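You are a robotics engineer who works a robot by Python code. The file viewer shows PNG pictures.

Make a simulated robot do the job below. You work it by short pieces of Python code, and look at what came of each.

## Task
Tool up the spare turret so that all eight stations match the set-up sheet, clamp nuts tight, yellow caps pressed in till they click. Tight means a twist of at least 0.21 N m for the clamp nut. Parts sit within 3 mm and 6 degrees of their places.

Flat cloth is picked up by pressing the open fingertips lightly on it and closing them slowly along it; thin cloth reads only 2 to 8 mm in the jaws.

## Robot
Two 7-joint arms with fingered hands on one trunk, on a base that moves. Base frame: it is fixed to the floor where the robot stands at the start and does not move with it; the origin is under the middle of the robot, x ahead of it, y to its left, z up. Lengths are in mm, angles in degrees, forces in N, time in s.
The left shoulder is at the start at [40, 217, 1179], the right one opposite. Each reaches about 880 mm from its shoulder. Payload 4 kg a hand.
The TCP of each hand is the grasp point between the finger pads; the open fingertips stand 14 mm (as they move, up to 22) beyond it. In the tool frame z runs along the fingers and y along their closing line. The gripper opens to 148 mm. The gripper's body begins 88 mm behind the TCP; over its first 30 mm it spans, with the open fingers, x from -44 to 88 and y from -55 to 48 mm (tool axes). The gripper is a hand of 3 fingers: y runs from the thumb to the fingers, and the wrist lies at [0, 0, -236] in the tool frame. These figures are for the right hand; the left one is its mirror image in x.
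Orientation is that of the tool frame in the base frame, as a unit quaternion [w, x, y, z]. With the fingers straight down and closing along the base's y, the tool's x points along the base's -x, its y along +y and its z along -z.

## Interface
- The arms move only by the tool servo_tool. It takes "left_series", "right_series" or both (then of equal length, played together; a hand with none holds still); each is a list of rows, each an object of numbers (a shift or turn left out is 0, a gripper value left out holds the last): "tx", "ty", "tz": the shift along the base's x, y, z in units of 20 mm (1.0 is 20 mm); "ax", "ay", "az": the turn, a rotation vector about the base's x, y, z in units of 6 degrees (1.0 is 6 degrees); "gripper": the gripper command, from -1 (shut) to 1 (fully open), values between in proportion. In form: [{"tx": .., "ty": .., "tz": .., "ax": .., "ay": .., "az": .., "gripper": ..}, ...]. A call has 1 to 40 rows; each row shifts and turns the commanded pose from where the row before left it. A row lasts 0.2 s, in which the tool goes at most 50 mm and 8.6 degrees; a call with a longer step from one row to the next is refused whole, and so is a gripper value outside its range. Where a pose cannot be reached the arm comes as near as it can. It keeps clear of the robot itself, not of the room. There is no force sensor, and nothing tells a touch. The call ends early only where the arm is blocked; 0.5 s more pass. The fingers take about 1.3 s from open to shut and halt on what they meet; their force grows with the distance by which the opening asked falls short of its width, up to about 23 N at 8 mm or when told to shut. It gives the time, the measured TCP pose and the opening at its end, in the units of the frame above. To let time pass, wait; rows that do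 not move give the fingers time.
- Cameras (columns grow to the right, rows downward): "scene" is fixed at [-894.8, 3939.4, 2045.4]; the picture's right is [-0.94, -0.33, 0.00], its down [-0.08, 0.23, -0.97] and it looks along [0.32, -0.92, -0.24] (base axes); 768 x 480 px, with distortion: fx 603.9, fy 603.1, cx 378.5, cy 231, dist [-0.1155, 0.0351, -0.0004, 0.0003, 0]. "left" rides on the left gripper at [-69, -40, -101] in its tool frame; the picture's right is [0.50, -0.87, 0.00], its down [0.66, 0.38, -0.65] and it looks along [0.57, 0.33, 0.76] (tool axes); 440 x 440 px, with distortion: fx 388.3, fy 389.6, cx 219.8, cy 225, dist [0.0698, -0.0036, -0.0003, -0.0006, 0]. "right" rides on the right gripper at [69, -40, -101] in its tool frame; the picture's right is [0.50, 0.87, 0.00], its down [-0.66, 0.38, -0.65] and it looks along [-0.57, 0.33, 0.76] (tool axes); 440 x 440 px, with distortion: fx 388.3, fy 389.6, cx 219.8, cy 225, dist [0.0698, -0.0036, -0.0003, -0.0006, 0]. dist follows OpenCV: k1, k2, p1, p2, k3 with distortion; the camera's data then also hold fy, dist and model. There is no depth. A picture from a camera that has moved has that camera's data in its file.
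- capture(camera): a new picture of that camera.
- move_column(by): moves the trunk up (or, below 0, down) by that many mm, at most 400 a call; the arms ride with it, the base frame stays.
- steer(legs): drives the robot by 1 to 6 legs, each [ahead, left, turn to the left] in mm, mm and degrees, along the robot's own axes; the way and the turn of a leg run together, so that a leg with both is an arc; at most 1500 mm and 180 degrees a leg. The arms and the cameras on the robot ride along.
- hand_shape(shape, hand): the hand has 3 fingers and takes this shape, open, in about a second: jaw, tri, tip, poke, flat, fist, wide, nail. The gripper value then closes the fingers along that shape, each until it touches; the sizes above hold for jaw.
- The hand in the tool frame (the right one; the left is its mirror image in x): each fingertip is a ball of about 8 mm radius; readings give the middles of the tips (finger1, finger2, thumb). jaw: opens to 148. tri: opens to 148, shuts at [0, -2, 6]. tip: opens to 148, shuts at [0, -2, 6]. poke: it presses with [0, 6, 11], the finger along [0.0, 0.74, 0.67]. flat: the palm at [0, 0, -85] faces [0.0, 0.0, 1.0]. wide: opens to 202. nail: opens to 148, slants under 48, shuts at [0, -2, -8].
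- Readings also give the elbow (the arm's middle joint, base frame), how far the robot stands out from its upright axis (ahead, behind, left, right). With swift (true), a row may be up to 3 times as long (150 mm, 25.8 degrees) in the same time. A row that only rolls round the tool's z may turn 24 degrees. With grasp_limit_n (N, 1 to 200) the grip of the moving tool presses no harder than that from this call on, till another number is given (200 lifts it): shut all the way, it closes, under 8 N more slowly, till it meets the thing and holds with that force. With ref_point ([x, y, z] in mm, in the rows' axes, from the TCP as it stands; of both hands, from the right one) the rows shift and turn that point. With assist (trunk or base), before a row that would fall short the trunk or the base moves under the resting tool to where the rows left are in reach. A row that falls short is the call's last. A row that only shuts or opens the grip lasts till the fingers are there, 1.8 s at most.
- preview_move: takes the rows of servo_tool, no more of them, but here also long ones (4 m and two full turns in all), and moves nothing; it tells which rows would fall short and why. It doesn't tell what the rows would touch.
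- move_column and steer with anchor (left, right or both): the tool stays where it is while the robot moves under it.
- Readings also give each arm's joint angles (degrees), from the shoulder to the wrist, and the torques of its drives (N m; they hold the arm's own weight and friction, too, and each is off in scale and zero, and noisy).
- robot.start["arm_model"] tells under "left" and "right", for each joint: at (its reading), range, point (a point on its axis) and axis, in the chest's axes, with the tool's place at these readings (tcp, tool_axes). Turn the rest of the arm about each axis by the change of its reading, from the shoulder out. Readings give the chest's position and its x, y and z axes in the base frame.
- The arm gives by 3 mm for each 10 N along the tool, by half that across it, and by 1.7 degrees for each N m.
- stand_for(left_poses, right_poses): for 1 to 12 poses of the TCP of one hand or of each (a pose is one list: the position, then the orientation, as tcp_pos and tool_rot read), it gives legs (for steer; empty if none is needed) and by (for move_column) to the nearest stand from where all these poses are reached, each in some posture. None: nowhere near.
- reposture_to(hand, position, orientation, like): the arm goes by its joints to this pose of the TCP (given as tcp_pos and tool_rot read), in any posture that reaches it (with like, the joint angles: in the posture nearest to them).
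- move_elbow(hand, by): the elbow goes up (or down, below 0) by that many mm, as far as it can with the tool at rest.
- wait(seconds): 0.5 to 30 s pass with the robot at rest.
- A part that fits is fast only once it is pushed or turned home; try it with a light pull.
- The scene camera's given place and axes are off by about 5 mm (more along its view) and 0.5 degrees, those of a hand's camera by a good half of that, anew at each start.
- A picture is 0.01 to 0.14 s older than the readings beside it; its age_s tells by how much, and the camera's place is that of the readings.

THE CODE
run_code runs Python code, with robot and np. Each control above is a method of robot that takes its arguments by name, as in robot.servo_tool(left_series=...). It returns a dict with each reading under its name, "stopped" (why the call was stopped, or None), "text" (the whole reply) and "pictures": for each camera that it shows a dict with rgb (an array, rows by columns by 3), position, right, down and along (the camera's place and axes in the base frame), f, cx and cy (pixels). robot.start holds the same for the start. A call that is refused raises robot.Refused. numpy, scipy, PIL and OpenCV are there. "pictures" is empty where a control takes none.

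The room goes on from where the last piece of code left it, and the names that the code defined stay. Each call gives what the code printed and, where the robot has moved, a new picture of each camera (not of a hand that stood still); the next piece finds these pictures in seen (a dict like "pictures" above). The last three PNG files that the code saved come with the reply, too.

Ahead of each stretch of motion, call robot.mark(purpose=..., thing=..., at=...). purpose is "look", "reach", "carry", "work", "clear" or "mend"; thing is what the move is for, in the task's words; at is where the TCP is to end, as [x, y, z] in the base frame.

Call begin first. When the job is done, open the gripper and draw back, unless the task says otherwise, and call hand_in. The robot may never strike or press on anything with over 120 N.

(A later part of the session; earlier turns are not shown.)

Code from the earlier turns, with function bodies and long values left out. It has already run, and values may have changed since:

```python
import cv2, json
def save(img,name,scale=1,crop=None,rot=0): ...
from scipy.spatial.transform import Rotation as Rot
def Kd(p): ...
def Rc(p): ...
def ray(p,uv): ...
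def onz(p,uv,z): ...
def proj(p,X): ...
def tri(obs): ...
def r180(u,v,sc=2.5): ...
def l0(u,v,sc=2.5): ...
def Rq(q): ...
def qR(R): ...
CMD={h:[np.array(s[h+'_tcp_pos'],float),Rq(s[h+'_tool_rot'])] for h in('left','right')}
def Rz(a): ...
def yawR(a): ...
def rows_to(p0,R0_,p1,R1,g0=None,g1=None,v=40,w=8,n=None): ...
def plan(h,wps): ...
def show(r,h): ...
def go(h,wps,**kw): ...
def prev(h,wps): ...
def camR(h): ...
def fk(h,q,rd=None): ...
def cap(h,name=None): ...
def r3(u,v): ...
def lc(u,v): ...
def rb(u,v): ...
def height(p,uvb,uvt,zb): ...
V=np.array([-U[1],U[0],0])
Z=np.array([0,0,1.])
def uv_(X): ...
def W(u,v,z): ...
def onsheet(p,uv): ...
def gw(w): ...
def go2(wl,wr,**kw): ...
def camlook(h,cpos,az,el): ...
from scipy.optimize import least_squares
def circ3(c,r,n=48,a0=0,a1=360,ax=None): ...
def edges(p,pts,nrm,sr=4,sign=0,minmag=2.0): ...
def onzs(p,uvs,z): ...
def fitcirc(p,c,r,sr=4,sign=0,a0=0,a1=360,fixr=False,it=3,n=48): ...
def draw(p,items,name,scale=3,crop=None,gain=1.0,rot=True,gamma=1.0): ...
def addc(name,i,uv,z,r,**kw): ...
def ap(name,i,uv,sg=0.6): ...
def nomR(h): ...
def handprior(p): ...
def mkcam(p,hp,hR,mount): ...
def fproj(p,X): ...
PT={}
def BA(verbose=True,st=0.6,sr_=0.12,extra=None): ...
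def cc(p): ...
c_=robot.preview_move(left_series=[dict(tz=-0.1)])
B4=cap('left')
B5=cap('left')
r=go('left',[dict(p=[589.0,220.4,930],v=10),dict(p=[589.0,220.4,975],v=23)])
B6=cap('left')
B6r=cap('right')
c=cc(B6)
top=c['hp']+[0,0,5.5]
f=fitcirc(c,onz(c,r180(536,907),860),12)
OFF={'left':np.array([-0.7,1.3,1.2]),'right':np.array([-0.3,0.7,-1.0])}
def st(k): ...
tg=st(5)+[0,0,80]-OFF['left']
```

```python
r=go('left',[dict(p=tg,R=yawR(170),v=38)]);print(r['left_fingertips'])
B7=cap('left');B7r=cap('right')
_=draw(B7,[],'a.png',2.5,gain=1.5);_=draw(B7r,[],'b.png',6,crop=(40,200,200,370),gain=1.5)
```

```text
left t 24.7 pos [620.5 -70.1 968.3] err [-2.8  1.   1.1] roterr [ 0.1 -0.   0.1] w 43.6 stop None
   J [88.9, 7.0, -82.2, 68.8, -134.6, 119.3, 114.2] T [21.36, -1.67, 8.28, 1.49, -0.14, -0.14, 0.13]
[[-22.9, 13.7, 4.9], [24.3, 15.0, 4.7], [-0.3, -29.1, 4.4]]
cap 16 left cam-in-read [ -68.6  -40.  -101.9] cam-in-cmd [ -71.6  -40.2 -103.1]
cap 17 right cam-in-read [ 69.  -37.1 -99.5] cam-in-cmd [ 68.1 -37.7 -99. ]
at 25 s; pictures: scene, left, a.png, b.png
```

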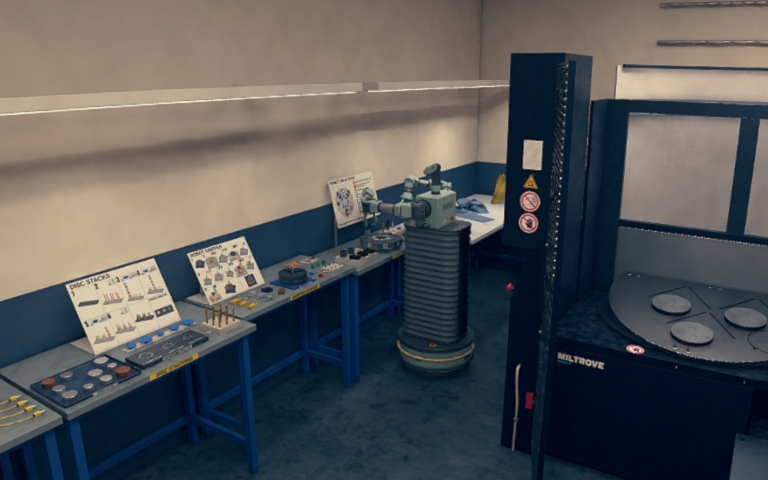

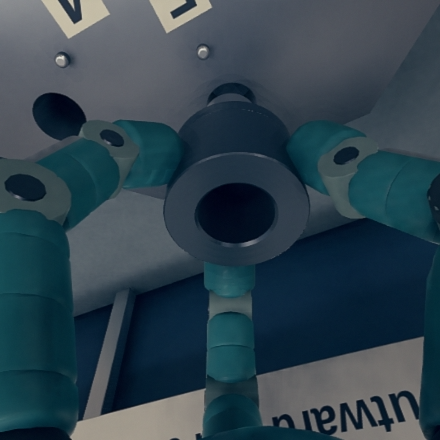

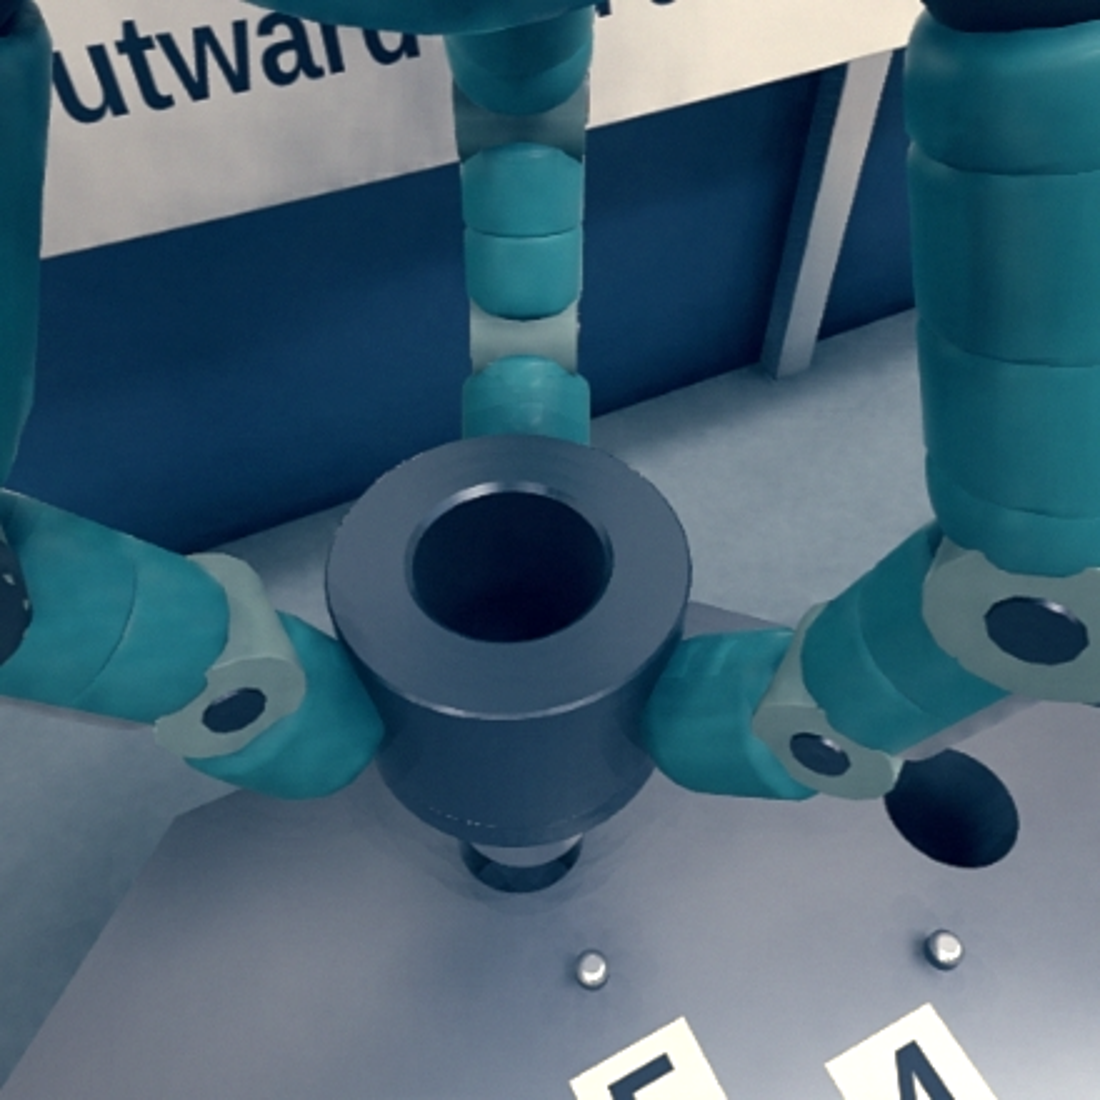

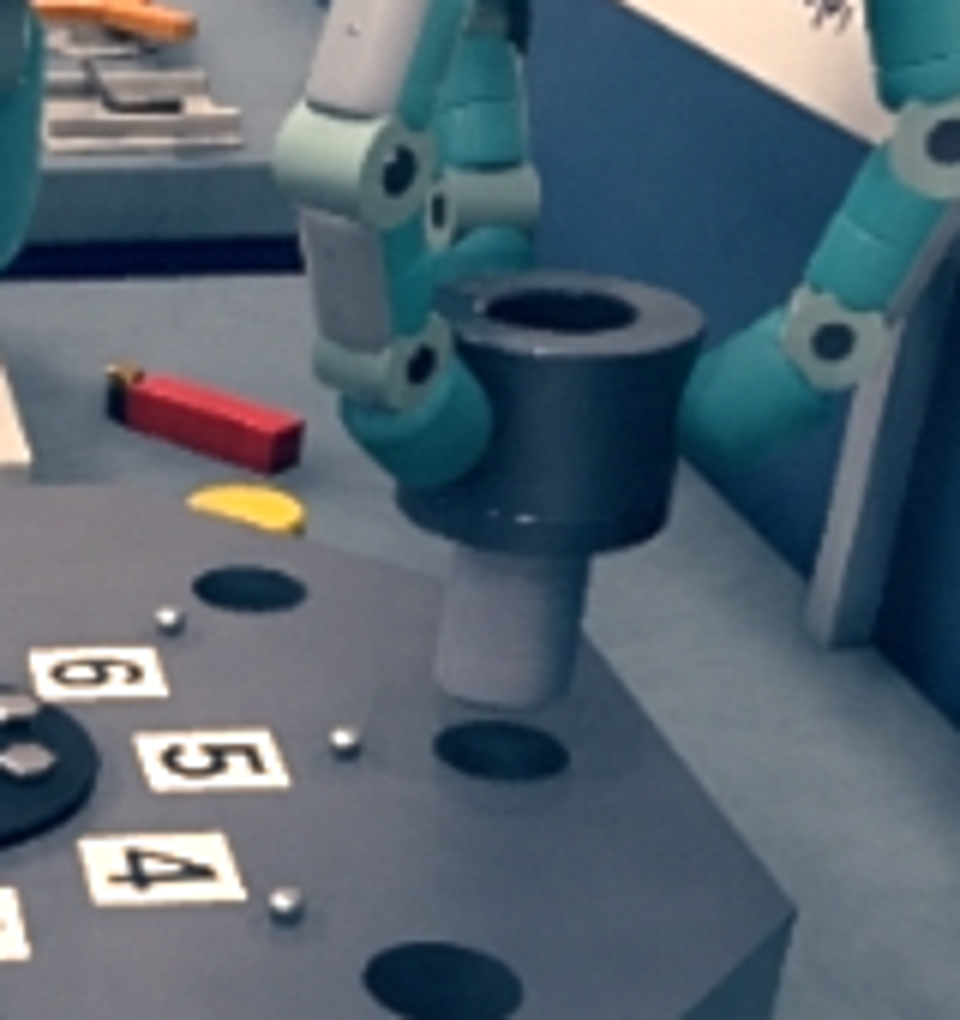

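```python
def frame(ax):
    ax=np.array(ax,float);ax/=np.linalg.norm(ax);e1=np.cross([0,1,0],ax);e1/=np.linalg.norm(e1);return e1,np.cross(ax,e1),ax
def arc(c,ax,r,a0=0,a1=360,n=36,cam=None):
    # with cam: angles are counted from the side that faces the camera
    e1,e2,ax=frame(ax)
    if cam is not None:
        d=cam['position']-c; e1=d-ax*(d@ax); e1/=np.linalg.norm(e1); e2=np.cross(ax,e1)
    a=np.radians(np.linspace(a0,a1,n))[:,None]
    return c+r*(np.cos(a)*e1+np.sin(a)*e2)
def sil(cam,c,ax,r,t0,t1,side,n=10,r1=None):
    ax=np.array(ax,float)/np.linalg.norm(ax); d=cam['position']-c; d=d-ax*(d@ax); D=np.linalg.norm(d); e1=d/D; e2=np.cross(ax,e1)
    ca=r/D; rr=np.linspace(r,r if r1 is None else r1,n)[:,None]
    return c+rr*(ca*e1+side*np.sqrt(1-ca*ca)*e2)+np.linspace(t0,t1,n)[:,None]*ax
def seg(a,b,n=10,m=0.08): return np.array(a,float)+np.linspace(m,1-m,n)[:,None]*(np.array(b,float)-a)
def tealmask(p):
    if 'teal' not in p:
        im=cv2.GaussianBlur(p['rgb'].astype(np.float32),(0,0),1)+3; R_,G_,B_=im[...,0],im[...,1],im[...,2]
        m=(G_>1.75*R_)&(G_>0.85*B_)&(G_<1.3*B_)&(G_>22)
        m=cv2.morphologyEx(m.astype(np.uint8),cv2.MORPH_OPEN,np.ones((3,3)))
        p['teal']=cv2.dilate(m,np.ones((7,7)))>0
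    return p['teal']
def efit(model,x0,sig,srs=(4,2.5,1.5),fs=0.3,mask=True,minmag=2.0,prior=None,quiet=False):
    x0=np.array(x0,float);x=x0.copy();sig=np.array(sig,float)
    xp=x0 if prior is None else np.array(prior,float)
    for sr in srs:
        data=[]
        for cam,Pw in model(x):
            q=fproj(cam,Pw); tg=np.gradient(q,axis=0); nr=np.c_[tg[:,1],-tg[:,0]]; nr/=np.linalg.norm(nr,axis=1)[:,None]+1e-9
            E=edges(cam,q,nr,sr,0,minmag); tm=tealmask(cam)
            ok=np.array([e is not None and not(mask and tm[int(round(e[1])),int(round(e[0]))]) for e in E])
            data.append((ok,np.array([e for e,o in zip(E,ok) if o]).reshape(-1,2),nr[ok]))
        def raw(x): return [((fproj(cam,Pw[ok])-E)*nr).sum(1) if ok.any() else np.zeros(0) for (cam,Pw),(ok,E,nr) in zip(model(x),data)]
        def res(x):
            e=np.concatenate(raw(x))/fs
            return np.r_[np.sign(e)*np.sqrt(np.log1p(e*e))*0.7,(x-xp)/sig]
        sol=least_squares(res,x,x_scale=np.minimum(sig,1),max_nfev=25); x=sol.x
    sd=np.sqrt(np.diag(np.linalg.inv(sol.jac.T@sol.jac)))
    if not quiet: print('  fit n/med',[(len(e),round(float(np.median(e)),2),round(float(np.median(abs(e))),2)) if len(e) else 0 for e in raw(x)])
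    efit.data=data
    return x,sd
def adj(c,d):
    q=dict(c); Rd=Rot.from_rotvec(d[3:],degrees=True); q['hp']=c['hp']+d[:3]; q['hR']=Rd*c['hR']
    q['position']=q['hp']+Rd.apply(c['position']-c['hp']); q['right'],q['down'],q['along']=(Rd.as_matrix()@Rc(c)).T
    return q
def prep(c): edges(c,[],[]); tealmask(c); return c
def overlay(model,x,cam,name,scale,crop=None,gain=1.5,gamma=1.0):
    it=[]
    for (c,Pw),(ok,E,nr) in zip(model(x),efit.data):
        if c['rgb'] is cam['rgb']:
            it.append(('l',fproj(c,Pw),(255,60,60)))
            if len(E): it.append(('p',E,(0,255,0)))
    return draw(cam,it,name,scale,crop,gain,gamma=gamma)
def around(cam,X,hw=60):
    q=fproj(cam,X)[0]; x0=int(np.clip(q[0]-hw,0,440-2*hw));y0=int(np.clip(q[1]-hw,0,440-2*hw)); return (x0,y0,x0+2*hw,y0+2*hw)
cl=prep(cc(B7));cr=prep(cc(B7r))
RH=12.3
def mR(x):
    c=adj(cr,x[:6]); return [(c,arc(st(k),Z,x[6])) for k in range(1,9)]
x,sd=efit(mR,[0]*6+[RH],[.6]*3+[.12]*3+[.3]);print(x.round(2).tolist());cr=adj(cr,x[:6])
def mL(x):
    c=adj(cl,x[:6]); return [(c,arc(st(4),Z,RH,-100,100,cam=c)),(c,arc(st(5),Z,RH,-75,75,cam=c))]
x,sd=efit(mL,[0]*6,[.6]*3+[.12]*3);print(x.round(2).tolist());cl=adj(cl,x[:6])
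def mB(x):
    t=x[:3];ax=np.array([x[3]/57.3,x[4]/57.3,1]);ax/=np.linalg.norm(ax);R_,H_,rs,L=x[5:9]
    b=t-ax*H_;e=b-ax*L
    return [(cl,arc(t-ax*.5,ax,R_,70,290,cam=cl)),(cl,arc(b,ax,R_,-55,55,cam=cl)),(cl,arc(e+ax*1.5,ax,rs,-50,50,12,cam=cl)),
            (cr,arc(t,ax,R_,90,230,cam=cr)),(cr,arc(b,ax,R_,-80,80,cam=cr)),(cr,sil(cr,b,ax,R_,4,32,1)),(cr,sil(cr,e,ax,rs,5,24,1)),(cr,sil(cr,e,ax,rs,5,24,-1)),(cr,arc(e,ax,rs-1.5,-50,50,10,cam=cr))]
x,sd=efit(mB,np.r_[cl['hp']+[0.8,0,5.5],0,0,23.8,36,12,35],[3,3,3,2,2,.5,1,.5,3]);print(x.round(2).tolist(),sd.round(2).tolist())
ax=np.array([x[3]/57.3,x[4]/57.3,1]);tip=x[:3]-ax*(x[6]+x[8]);print('tip-hole',tip-st(5),'hand',cl['hp'],cl['hp']-CMD['left'][0])
_=overlay(mB,x,cl,'a.png',5,around(cl,tip+[0,0,30],120));_=overlay(mB,x,cr,'b.png',9,around(cr,tip+[0,0,30],60))
```

```text
fit n/med [(36, -0.09, 0.09), (36, 0.01, 0.05), (36, 0.11, 0.11), (36, 0.1, 0.1), (36, 0.0, 0.04), (36, -0.11, 0.11), (36, -0.1, 0.11), (36, -0.12, 0.12)]
[0.19, -0.16, -0.1, -0.01, 0.01, -0.07, 12.24]
  fit n/med [(31, 0.05, 0.12), (35, 0.08, 0.14)]
[-0.3, 0.65, -0.14, 0.03, 0.01, -0.02]
  fit n/med [(30, 0.2, 0.29), (34, -0.05, 0.09), (12, 0.03, 0.05), (26, -0.14, 0.14), (36, 0.02, 0.2), (3, -0.97, 0.97), (10, -0.15, 0.26), (8, -0.04, 0.14), (9, -0.03, 0.24)]
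[621.9, -70.25, 974.06, 1.06, -0.53, 23.92, 35.66, 12.44, 34.86] [0.12, 0.09, 0.12, 0.18, 0.15, 0.06, 0.18, 0.11, 0.28]
tip-hole [-2.   0.2 15.2] hand [620.4 -69.6 968.6] [-2.9  1.6  1.5]
at 25 s; pictures: a.png, b.png
```

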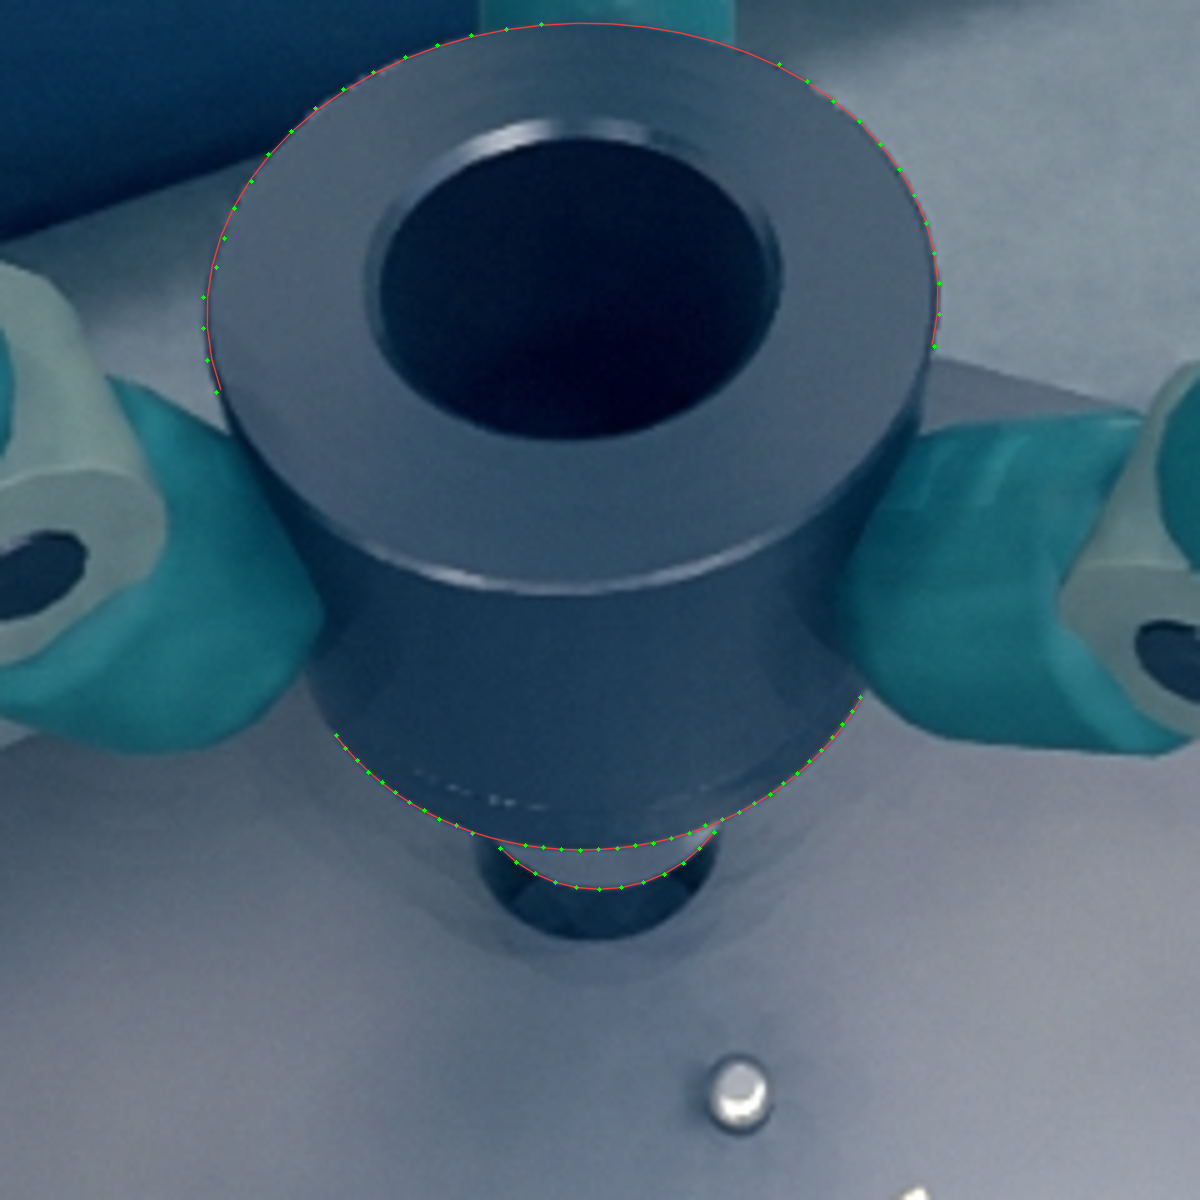

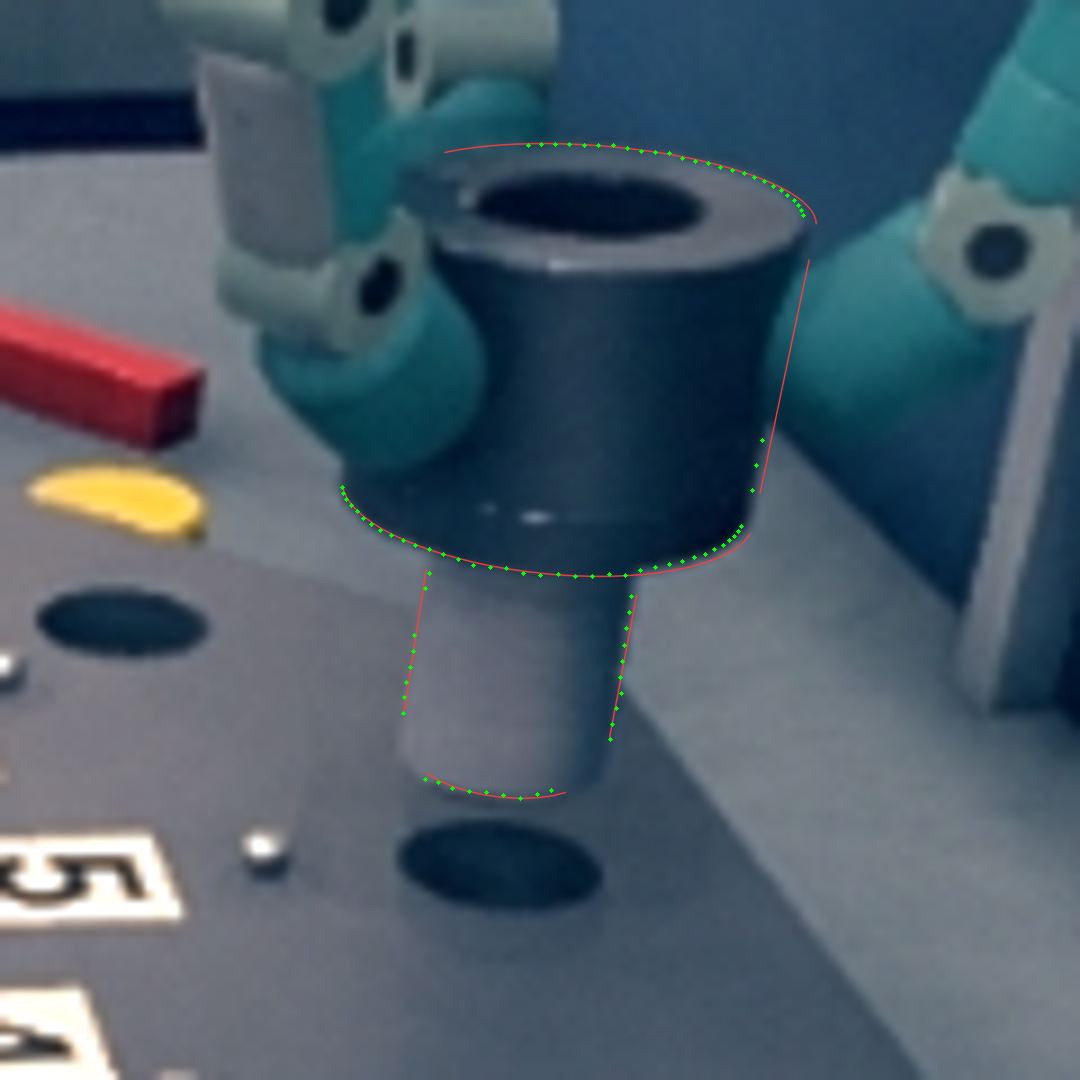

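```python
p0=CMD['left'][0]+[1.7,-0.1,0]
r=go('left',[dict(p=p0+[0,0,-10],n=2),dict(p=p0+[0,0,-28],v=5)]);print(r['left_fingertips'])
B8=cap('left');B8r=cap('right')
_=draw(B8,[],'a.png',2.5,gain=1.5);_=draw(B8r,[],'b.png',6,crop=(40,200,200,370),gain=1.5)
```

```text
left t 26.4 pos [623.6 -71.4 940.1] err [-1.4 -0.2  0.9] roterr [0.2 0.1 0.1] w 43.6 stop None
   J [86.2, 6.6, -82.6, 67.6, -135.4, 116.7, 114.7] T [22.03, -2.07, 7.36, 0.84, -0.29, -0.65, -0.04]
[[-22.9, 13.7, 4.9], [24.6, 14.8, 5.7], [-0.3, -29.1, 4.4]]
cap 18 left cam-in-read [ -69.4  -39.8 -100.1] cam-in-cmd [ -70.6  -38.9 -101.3]
cap 19 right cam-in-read [ 67.7 -38.5 -99.8] cam-in-cmd [ 68.8 -39.8 -99.8]
at 26 s; pictures: scene, left, a.png, b.png
```

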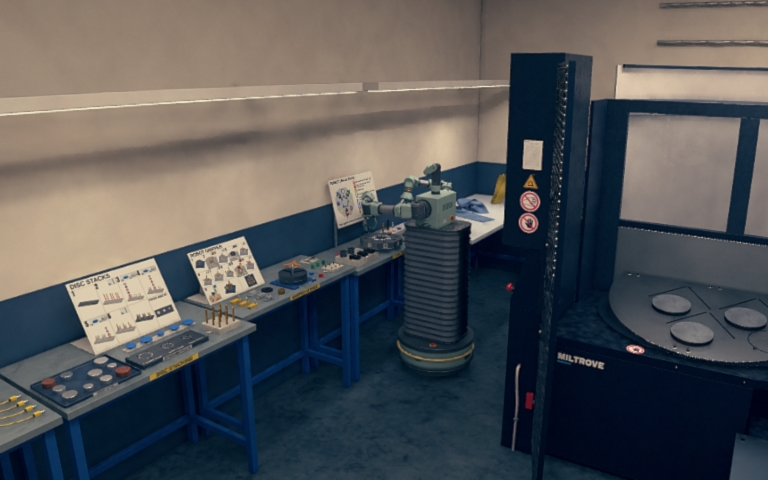

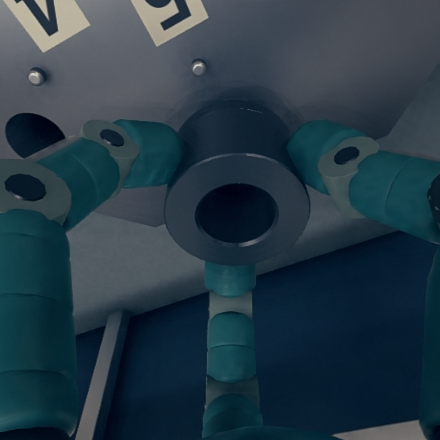

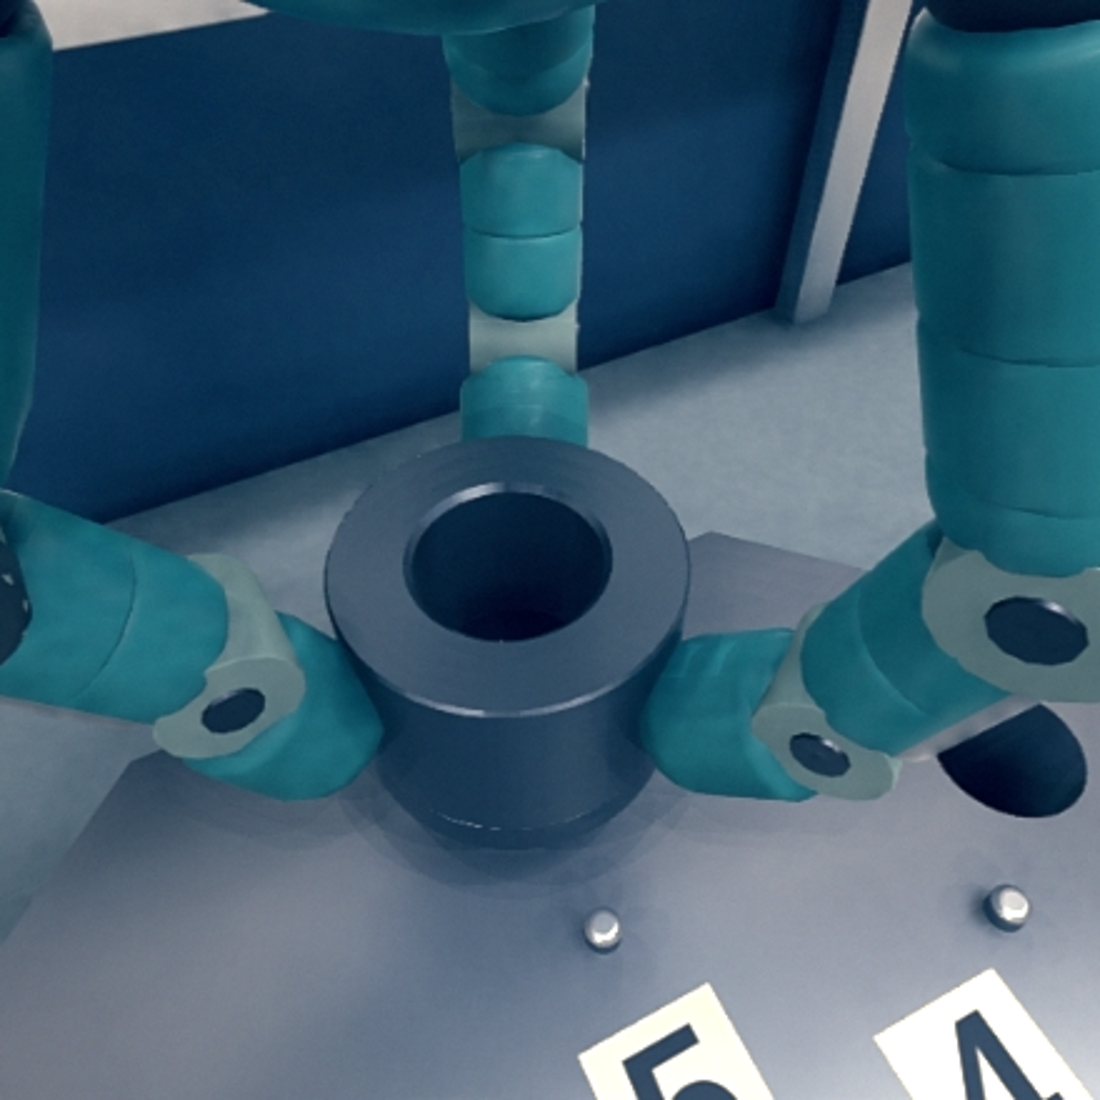

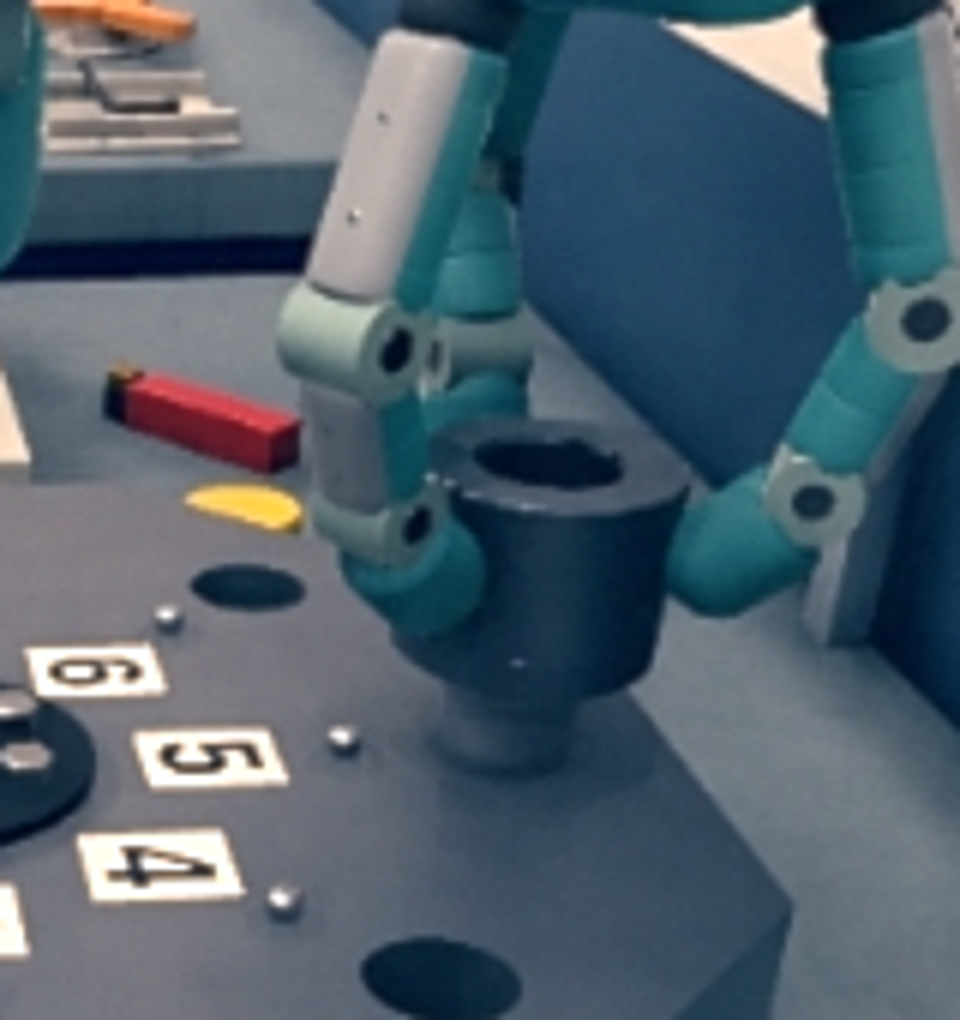

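```python
r=go('left',[dict(p=CMD['left'][0]+[0,0,-23.5],v=6)]);print(r['left_fingertips'])
B9=cap('left');B9r=cap('right')
_=draw(B9,[],'a.png',2.5,gain=1.5);_=draw(B9r,[],'b.png',6,crop=(40,200,200,370),gain=1.5)
```

```text
left t 27.5 pos [623.4 -71.5 918.7] err [-1.6 -0.3  3. ] roterr [ 0.1 -0.   0.1] w 43.6 stop None
   J [83.9, 6.8, -82.8, 68.0, -136.3, 114.7, 115.8] T [20.02, -0.8, 7.06, 1.54, -0.42, -0.64, 0.04]
[[-22.9, 13.7, 4.9], [25.2, 13.4, 5.3], [-0.3, -29.1, 4.4]]
cap 20 left cam-in-read [ -68.2  -41.4 -100.6] cam-in-cmd [ -69.8  -40.5 -103.7]
cap 21 right cam-in-read [  67.3  -38.9 -100. ] cam-in-cmd [ 69.  -40.1 -99.7]
at 27 s; pictures: scene, left, a.png, b.png
```

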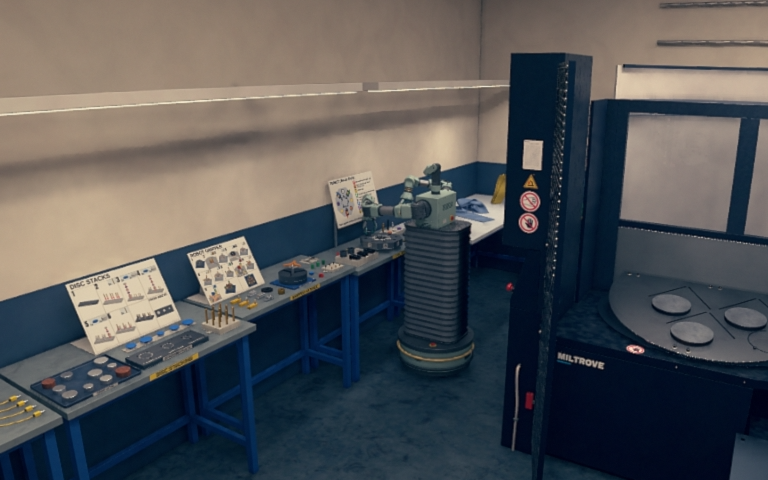

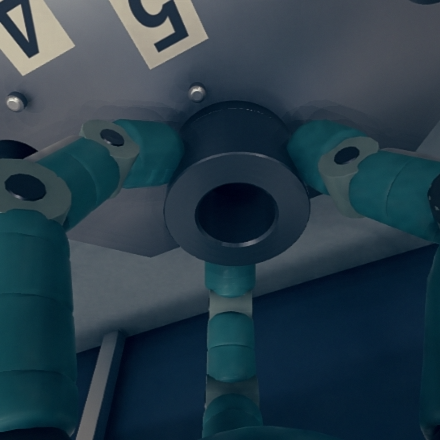

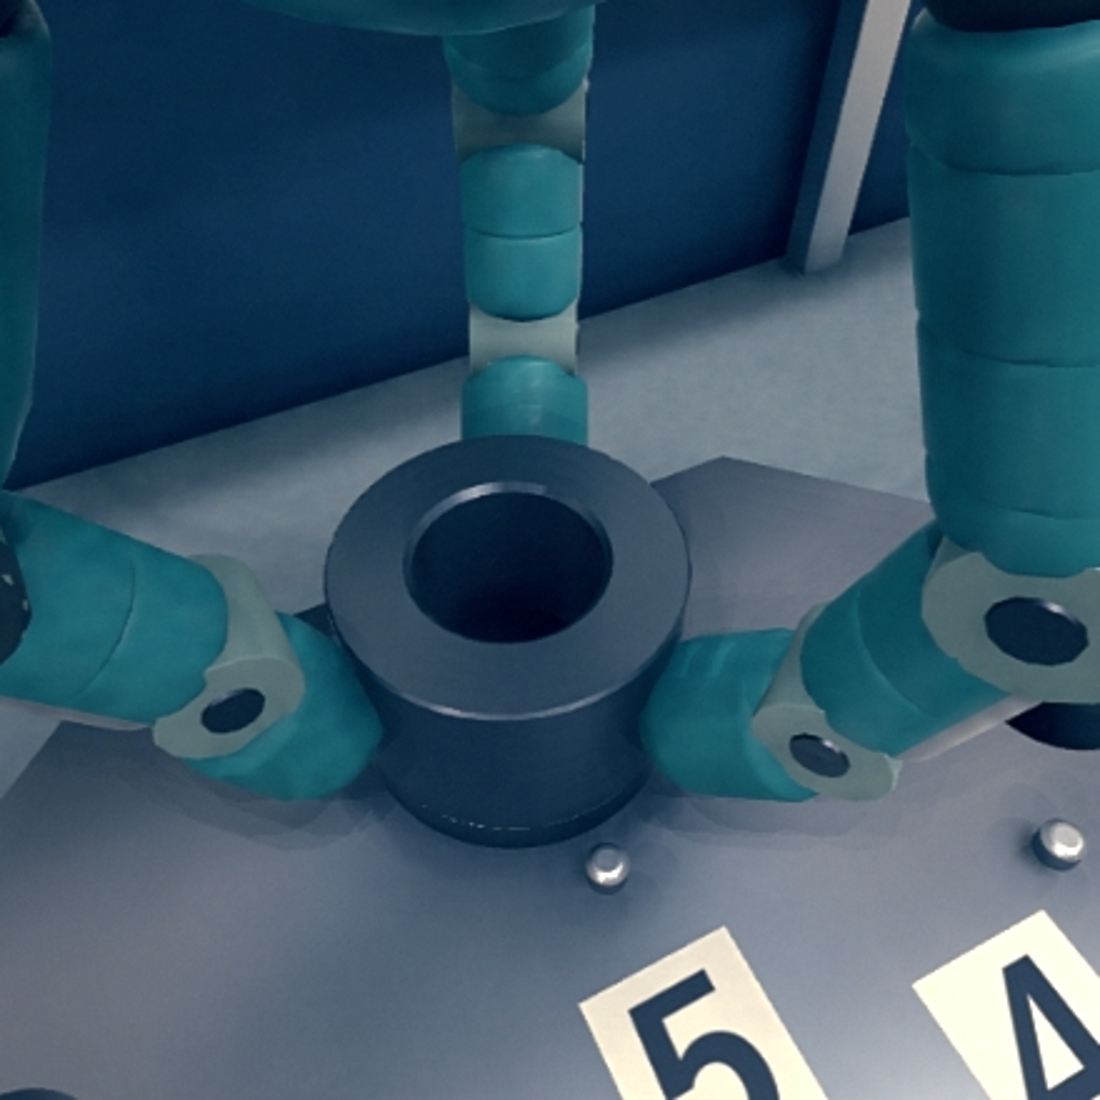

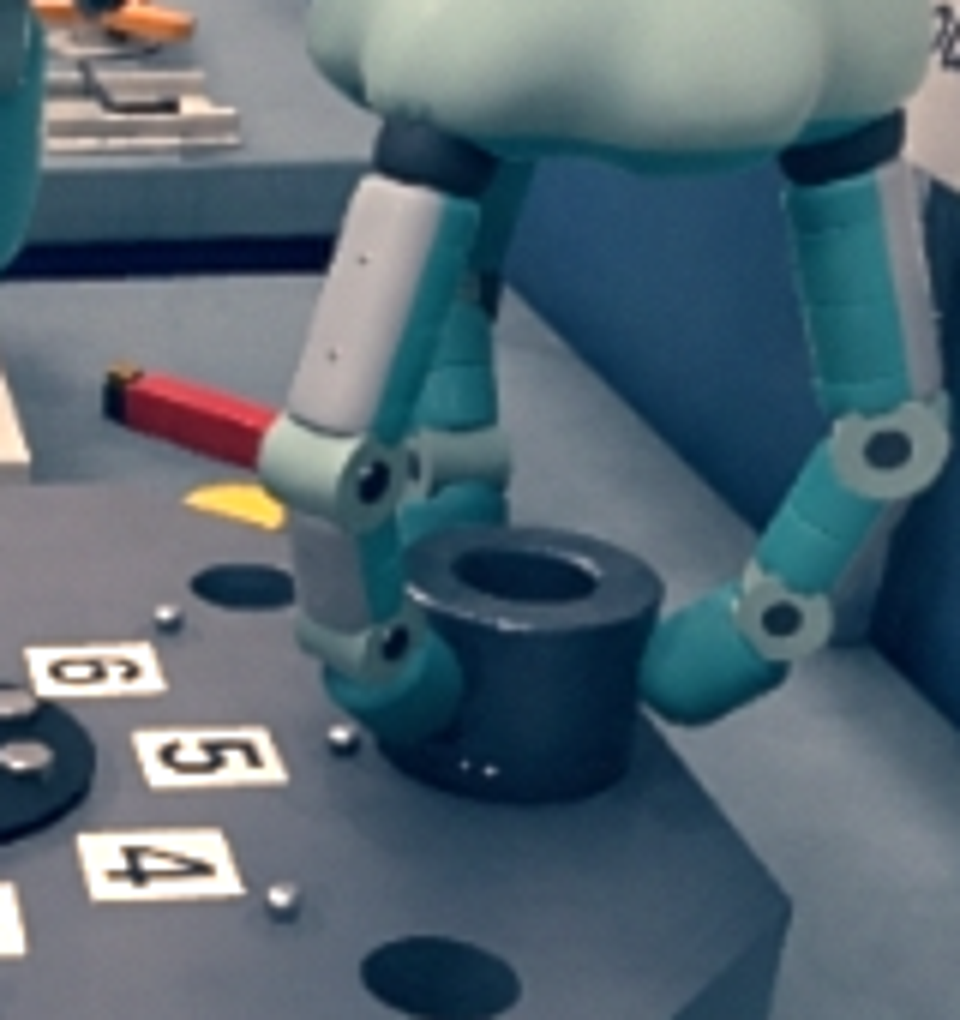

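```python
cl=cc(B9);cr=cc(B9r)
def rr(u,v,x0=40,y0=200,x1=200,y1=370,sc=6): return (x1-u/sc-.5,y1-v/sc-.5)
def onplane(p,uv,P_,n):
    o,v=ray(p,uv); return o+v*((P_-o)@n)/(v@n)
d=np.array([np.cos(np.radians(320)),np.sin(np.radians(320)),0]);n_=np.array([d[1],-d[0],0])
for nm,uv,off in [('knuckle',(887,452),10),('kn outer',(948,452),10),('dip',(780,619),9),('tiplow',(690,724),0),('tipin',(641,672),0),('base',(905,160),0)]:
    X=onplane(cr,rr(*uv),cl['hp']+n_*off,n_);print(nm,round((X-cl['hp'])@d,1),round(X[2]-cl['hp'][2],1),uv_(X))
# sheet bottom edge from the left camera
a=cc(B7);b=cc(B8)
for p_,uv in [(a,(42,258)),(a,(905,50)),(b,(55,50)),(b,(240,5))]:
    for z in (983,987): print(z,uv_(onz(p_,r180(*uv),z)),end=' ')
    print()
```

```text
knuckle 54.4 41.0 [667.4  41.2 959.4]
kn outer 63.2 42.1 [675.4  37.2 960.5]
dip 43.8 9.0 [658.4  46.9 927.4]
tiplow 32.4 -17.8 [652.3  60.  900.6]
tipin 22.4 -9.0 [643.4  64.5 909.4]
base 47.2 84.9 [ 665.6   53.4 1003.4]
983 [702.9 117.1 983. ] 987 [695.9 116.6 987. ] 
983 [699.6 -51.7 983. ] 987 [692.8 -44.7 987. ] 
983 [704.7 103.3 983. ] 987 [694.5 103.4 987. ] 
983 [708.9  76.7 983. ] 987 [698.4  78.5 987. ]
at 27 s; pictures: none, as the robot has not moved
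```

```python
robot.mark(purpose='clear',thing='round block at station 5',at=[620,-68,950])
r=go('left',[dict(g=gw(64))])
r=go('left',[dict(p=CMD['left'][0]+[0,0,32],v=16)])
rb2=np.array([589,221,896.3])+84*V; rb3=rb2+84*V
robot.mark(purpose='reach',thing='second round block',at=[608,303,890])
r=go('left',[dict(p=[600,-30,965],g=gw(72)),dict(p=[605,240,960],v=45),dict(p=[rb2[0]+.3,rb2[1]-1.2,935],v=25)]);print(r['left_fingertips'])
C1=cap('left');C1r=cap('right')
c=cc(C1);f=fitcirc(c,rb2,23.9,a0=220,a1=420);print(f['c'],f['r'],f['res'],f['c']-c['hp'])
_=draw(c,[('c',proj(c,circ3(f['c'],f['r'])),(255,0,0))],'a.png',2,gain=1.5);_=draw(C1r,[],'b.png',2.5,gain=1.5)
```

```text
left t 29.3 pos [623.8 -70.1 916.6] err [-1.2  1.1  0.9] roterr [ 0.1 -0.   0.1] w 64.9 stop None
   J [83.8, 7.0, -82.8, 67.9, -136.3, 114.5, 115.7] T [19.15, -0.67, 6.57, 2.07, 0.05, 0.01, 0.07]
left t 30.2 pos [623.4 -68.9 948.1] err [-1.6  2.3  0.4] roterr [ 0.1 -0.   0. ] w 64.9 stop None
   J [87.0, 7.2, -82.7, 68.5, -134.9, 117.0, 114.9] T [19.36, -1.09, 6.07, 0.75, 0.09, 0.07, -0.03]
left t 33.8 pos [609.8 304.  938. ] err [1.2 2.5 3. ] roterr [-0.  -0.   0.1] w 72.4 stop None
   J [83.3, 61.4, -81.3, 103.0, -130.4, 114.1, 96.9] T [12.43, 0.02, 7.0, 0.63, -0.16, -0.11, 0.06]
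[[-38.2, 22.5, 6.1], [38.4, 22.2, 6.2], [-0.1, -43.5, 5.2]]
cap 22 left cam-in-read [-70.4 -39.6 -99.9] cam-in-cmd [ -69.8  -42.1 -102.9]
cap 23 right cam-in-read [ 70.  -38.8 -99.7] cam-in-cmd [  68.8  -38.4 -100.4]
[609.3 304.5 896.3] 23.84023918906172 0.03414337145388302 [  0.2   0.6 -41.1]
at 34 s; pictures: scene, left, a.png, b.png
```

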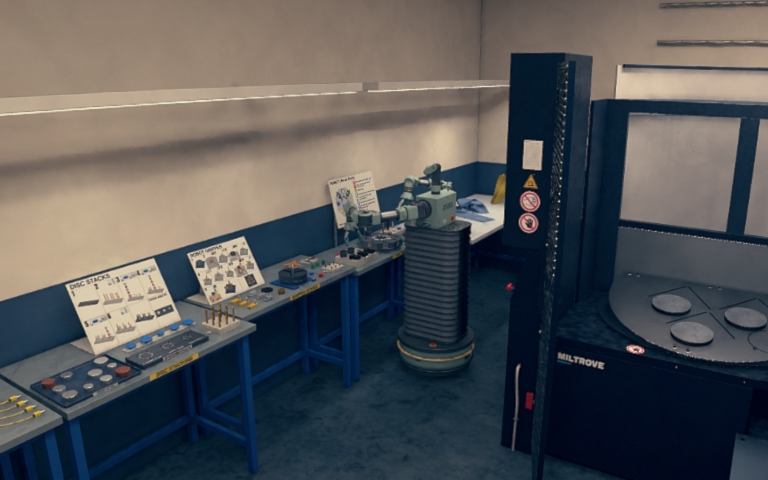

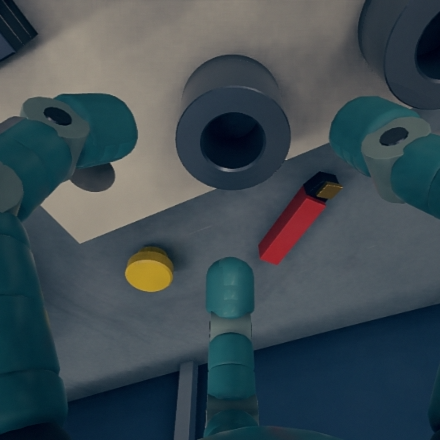

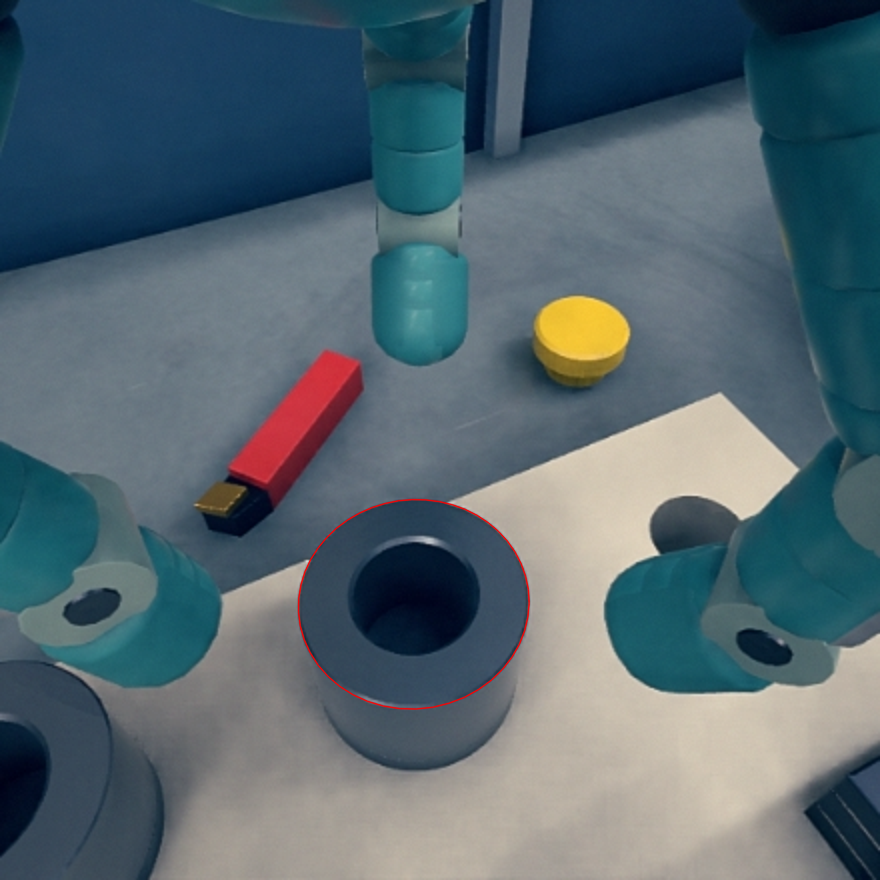

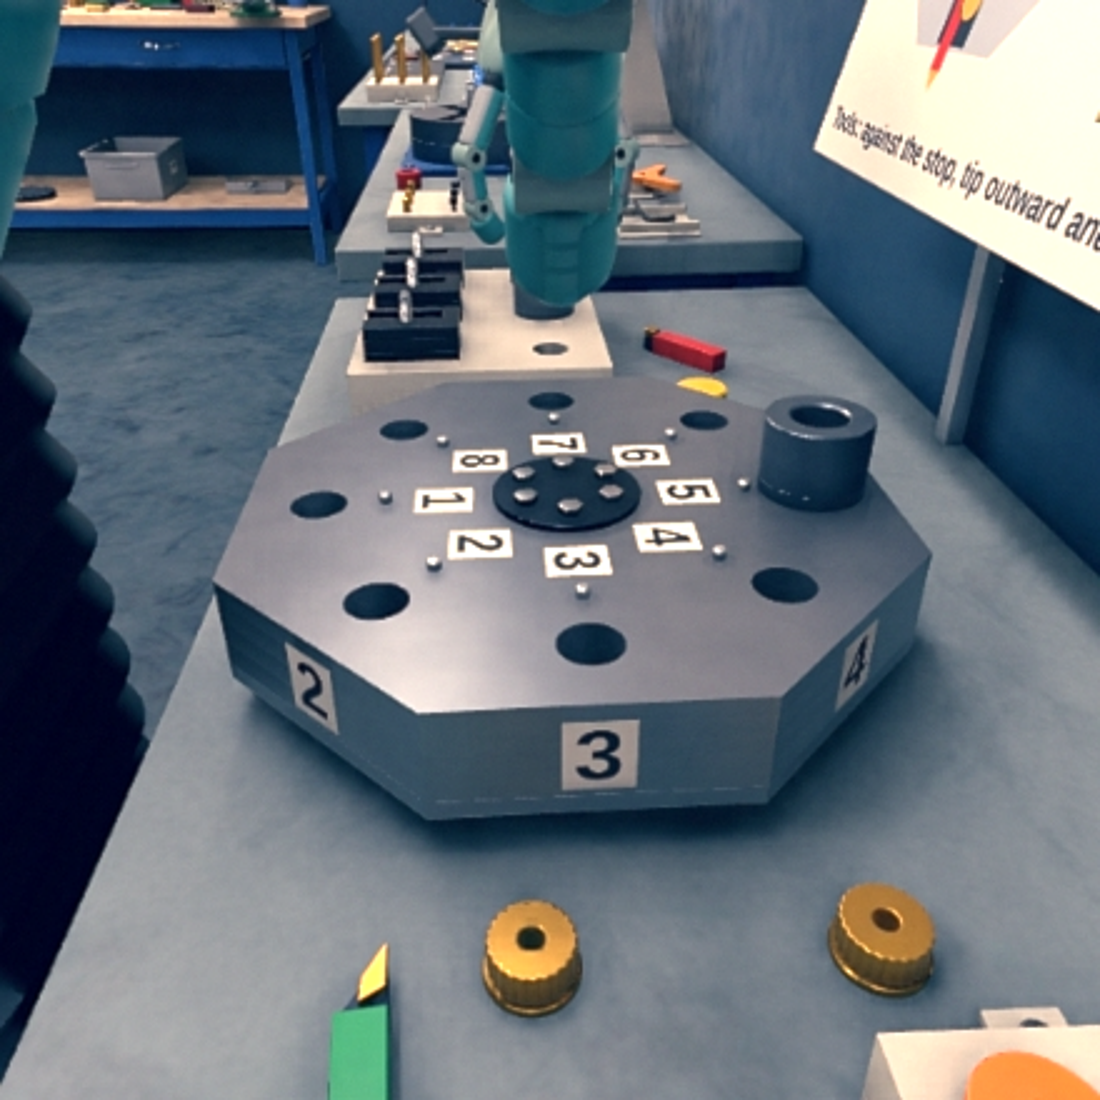

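```python
p=CMD['left'][0]+[0.2,0.5,0];p[2]=889
r=go('left',[dict(p=p,v=16)]);r=go('left',[dict(g=-1)]);print(r['left_fingertips'])
robot.mark(purpose='carry',thing='round block to station 2',at=[418,-102,918])
tg=st(2)+[0,0,79]-np.array([-0.5,0.8,1.5])
w=[dict(p=p+[0,0,40],v=10),dict(p=p+[0,0,88],v=24),dict(p=tg+[8,17,8],v=42),dict(p=tg,n=1)]
_=prev('left',w)
if 'every row' in _['text']:
    r=go('left',w);print(r['left_fingertips'])
    C2=cap('left');C2r=cap('right')
    _=draw(C2,[],'a.png',2.5,gain=1.5);_=draw(C2r,[],'b.png',7,crop=around(cc(C2r),st(2)+[0,0,40],75),gain=1.5)
```

```text
left t 34.9 pos [606.5 303.5 889.5] err [-2.3  1.5  0.5] roterr [-0. -0.  0.] w 72.4 stop None
   J [76.7, 61.1, -80.9, 102.5, -131.4, 107.7, 99.8] T [12.6, 1.72, 7.6, 1.47, -0.09, -0.13, 0.15]
left t 36.8 pos [606.  303.5 889.3] err [-2.8  1.5  0.3] roterr [-0.  -0.   0.1] w 44.3 stop None
   J [76.6, 61.1, -80.9, 102.6, -131.4, 107.7, 99.9] T [12.99, 1.19, 7.51, 0.87, -0.21, -0.32, 0.07]
[[-22.9, 12.9, 4.7], [26.5, 16.0, 4.5], [0.4, -28.9, 5.6]]
18 every row is in reach
left fingertips at the last pose, as now bent (base frame): [[393.0, -109.0, 962.0], [441.0, -121.0, 962.0], [423.0, -72.0, 962.0]]
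left t 41.0 pos [415.6 -99.5 968.7] err [-3.   3.2  2.8] roterr [ 0.1 -0.   0.1] w 44.2 stop None
   J [83.8, 1.9, -78.2, 106.0, -139.7, 129.3, 149.8] T [16.75, -1.77, 8.75, 1.03, -0.12, -0.17, 0.06]
[[-21.7, 12.3, 5.2], [25.2, 15.8, 4.9], [0.4, -28.9, 5.6]]
cap 24 left cam-in-read [ -68.1  -40.5 -101.1] cam-in-cmd [ -71.8  -42.8 -104. ]
cap 25 right cam-in-read [  70.8  -37.6 -100.1] cam-in-cmd [ 68.8 -38.3 -99.4]
at 41 s; pictures: scene, left, a.png, b.png
```

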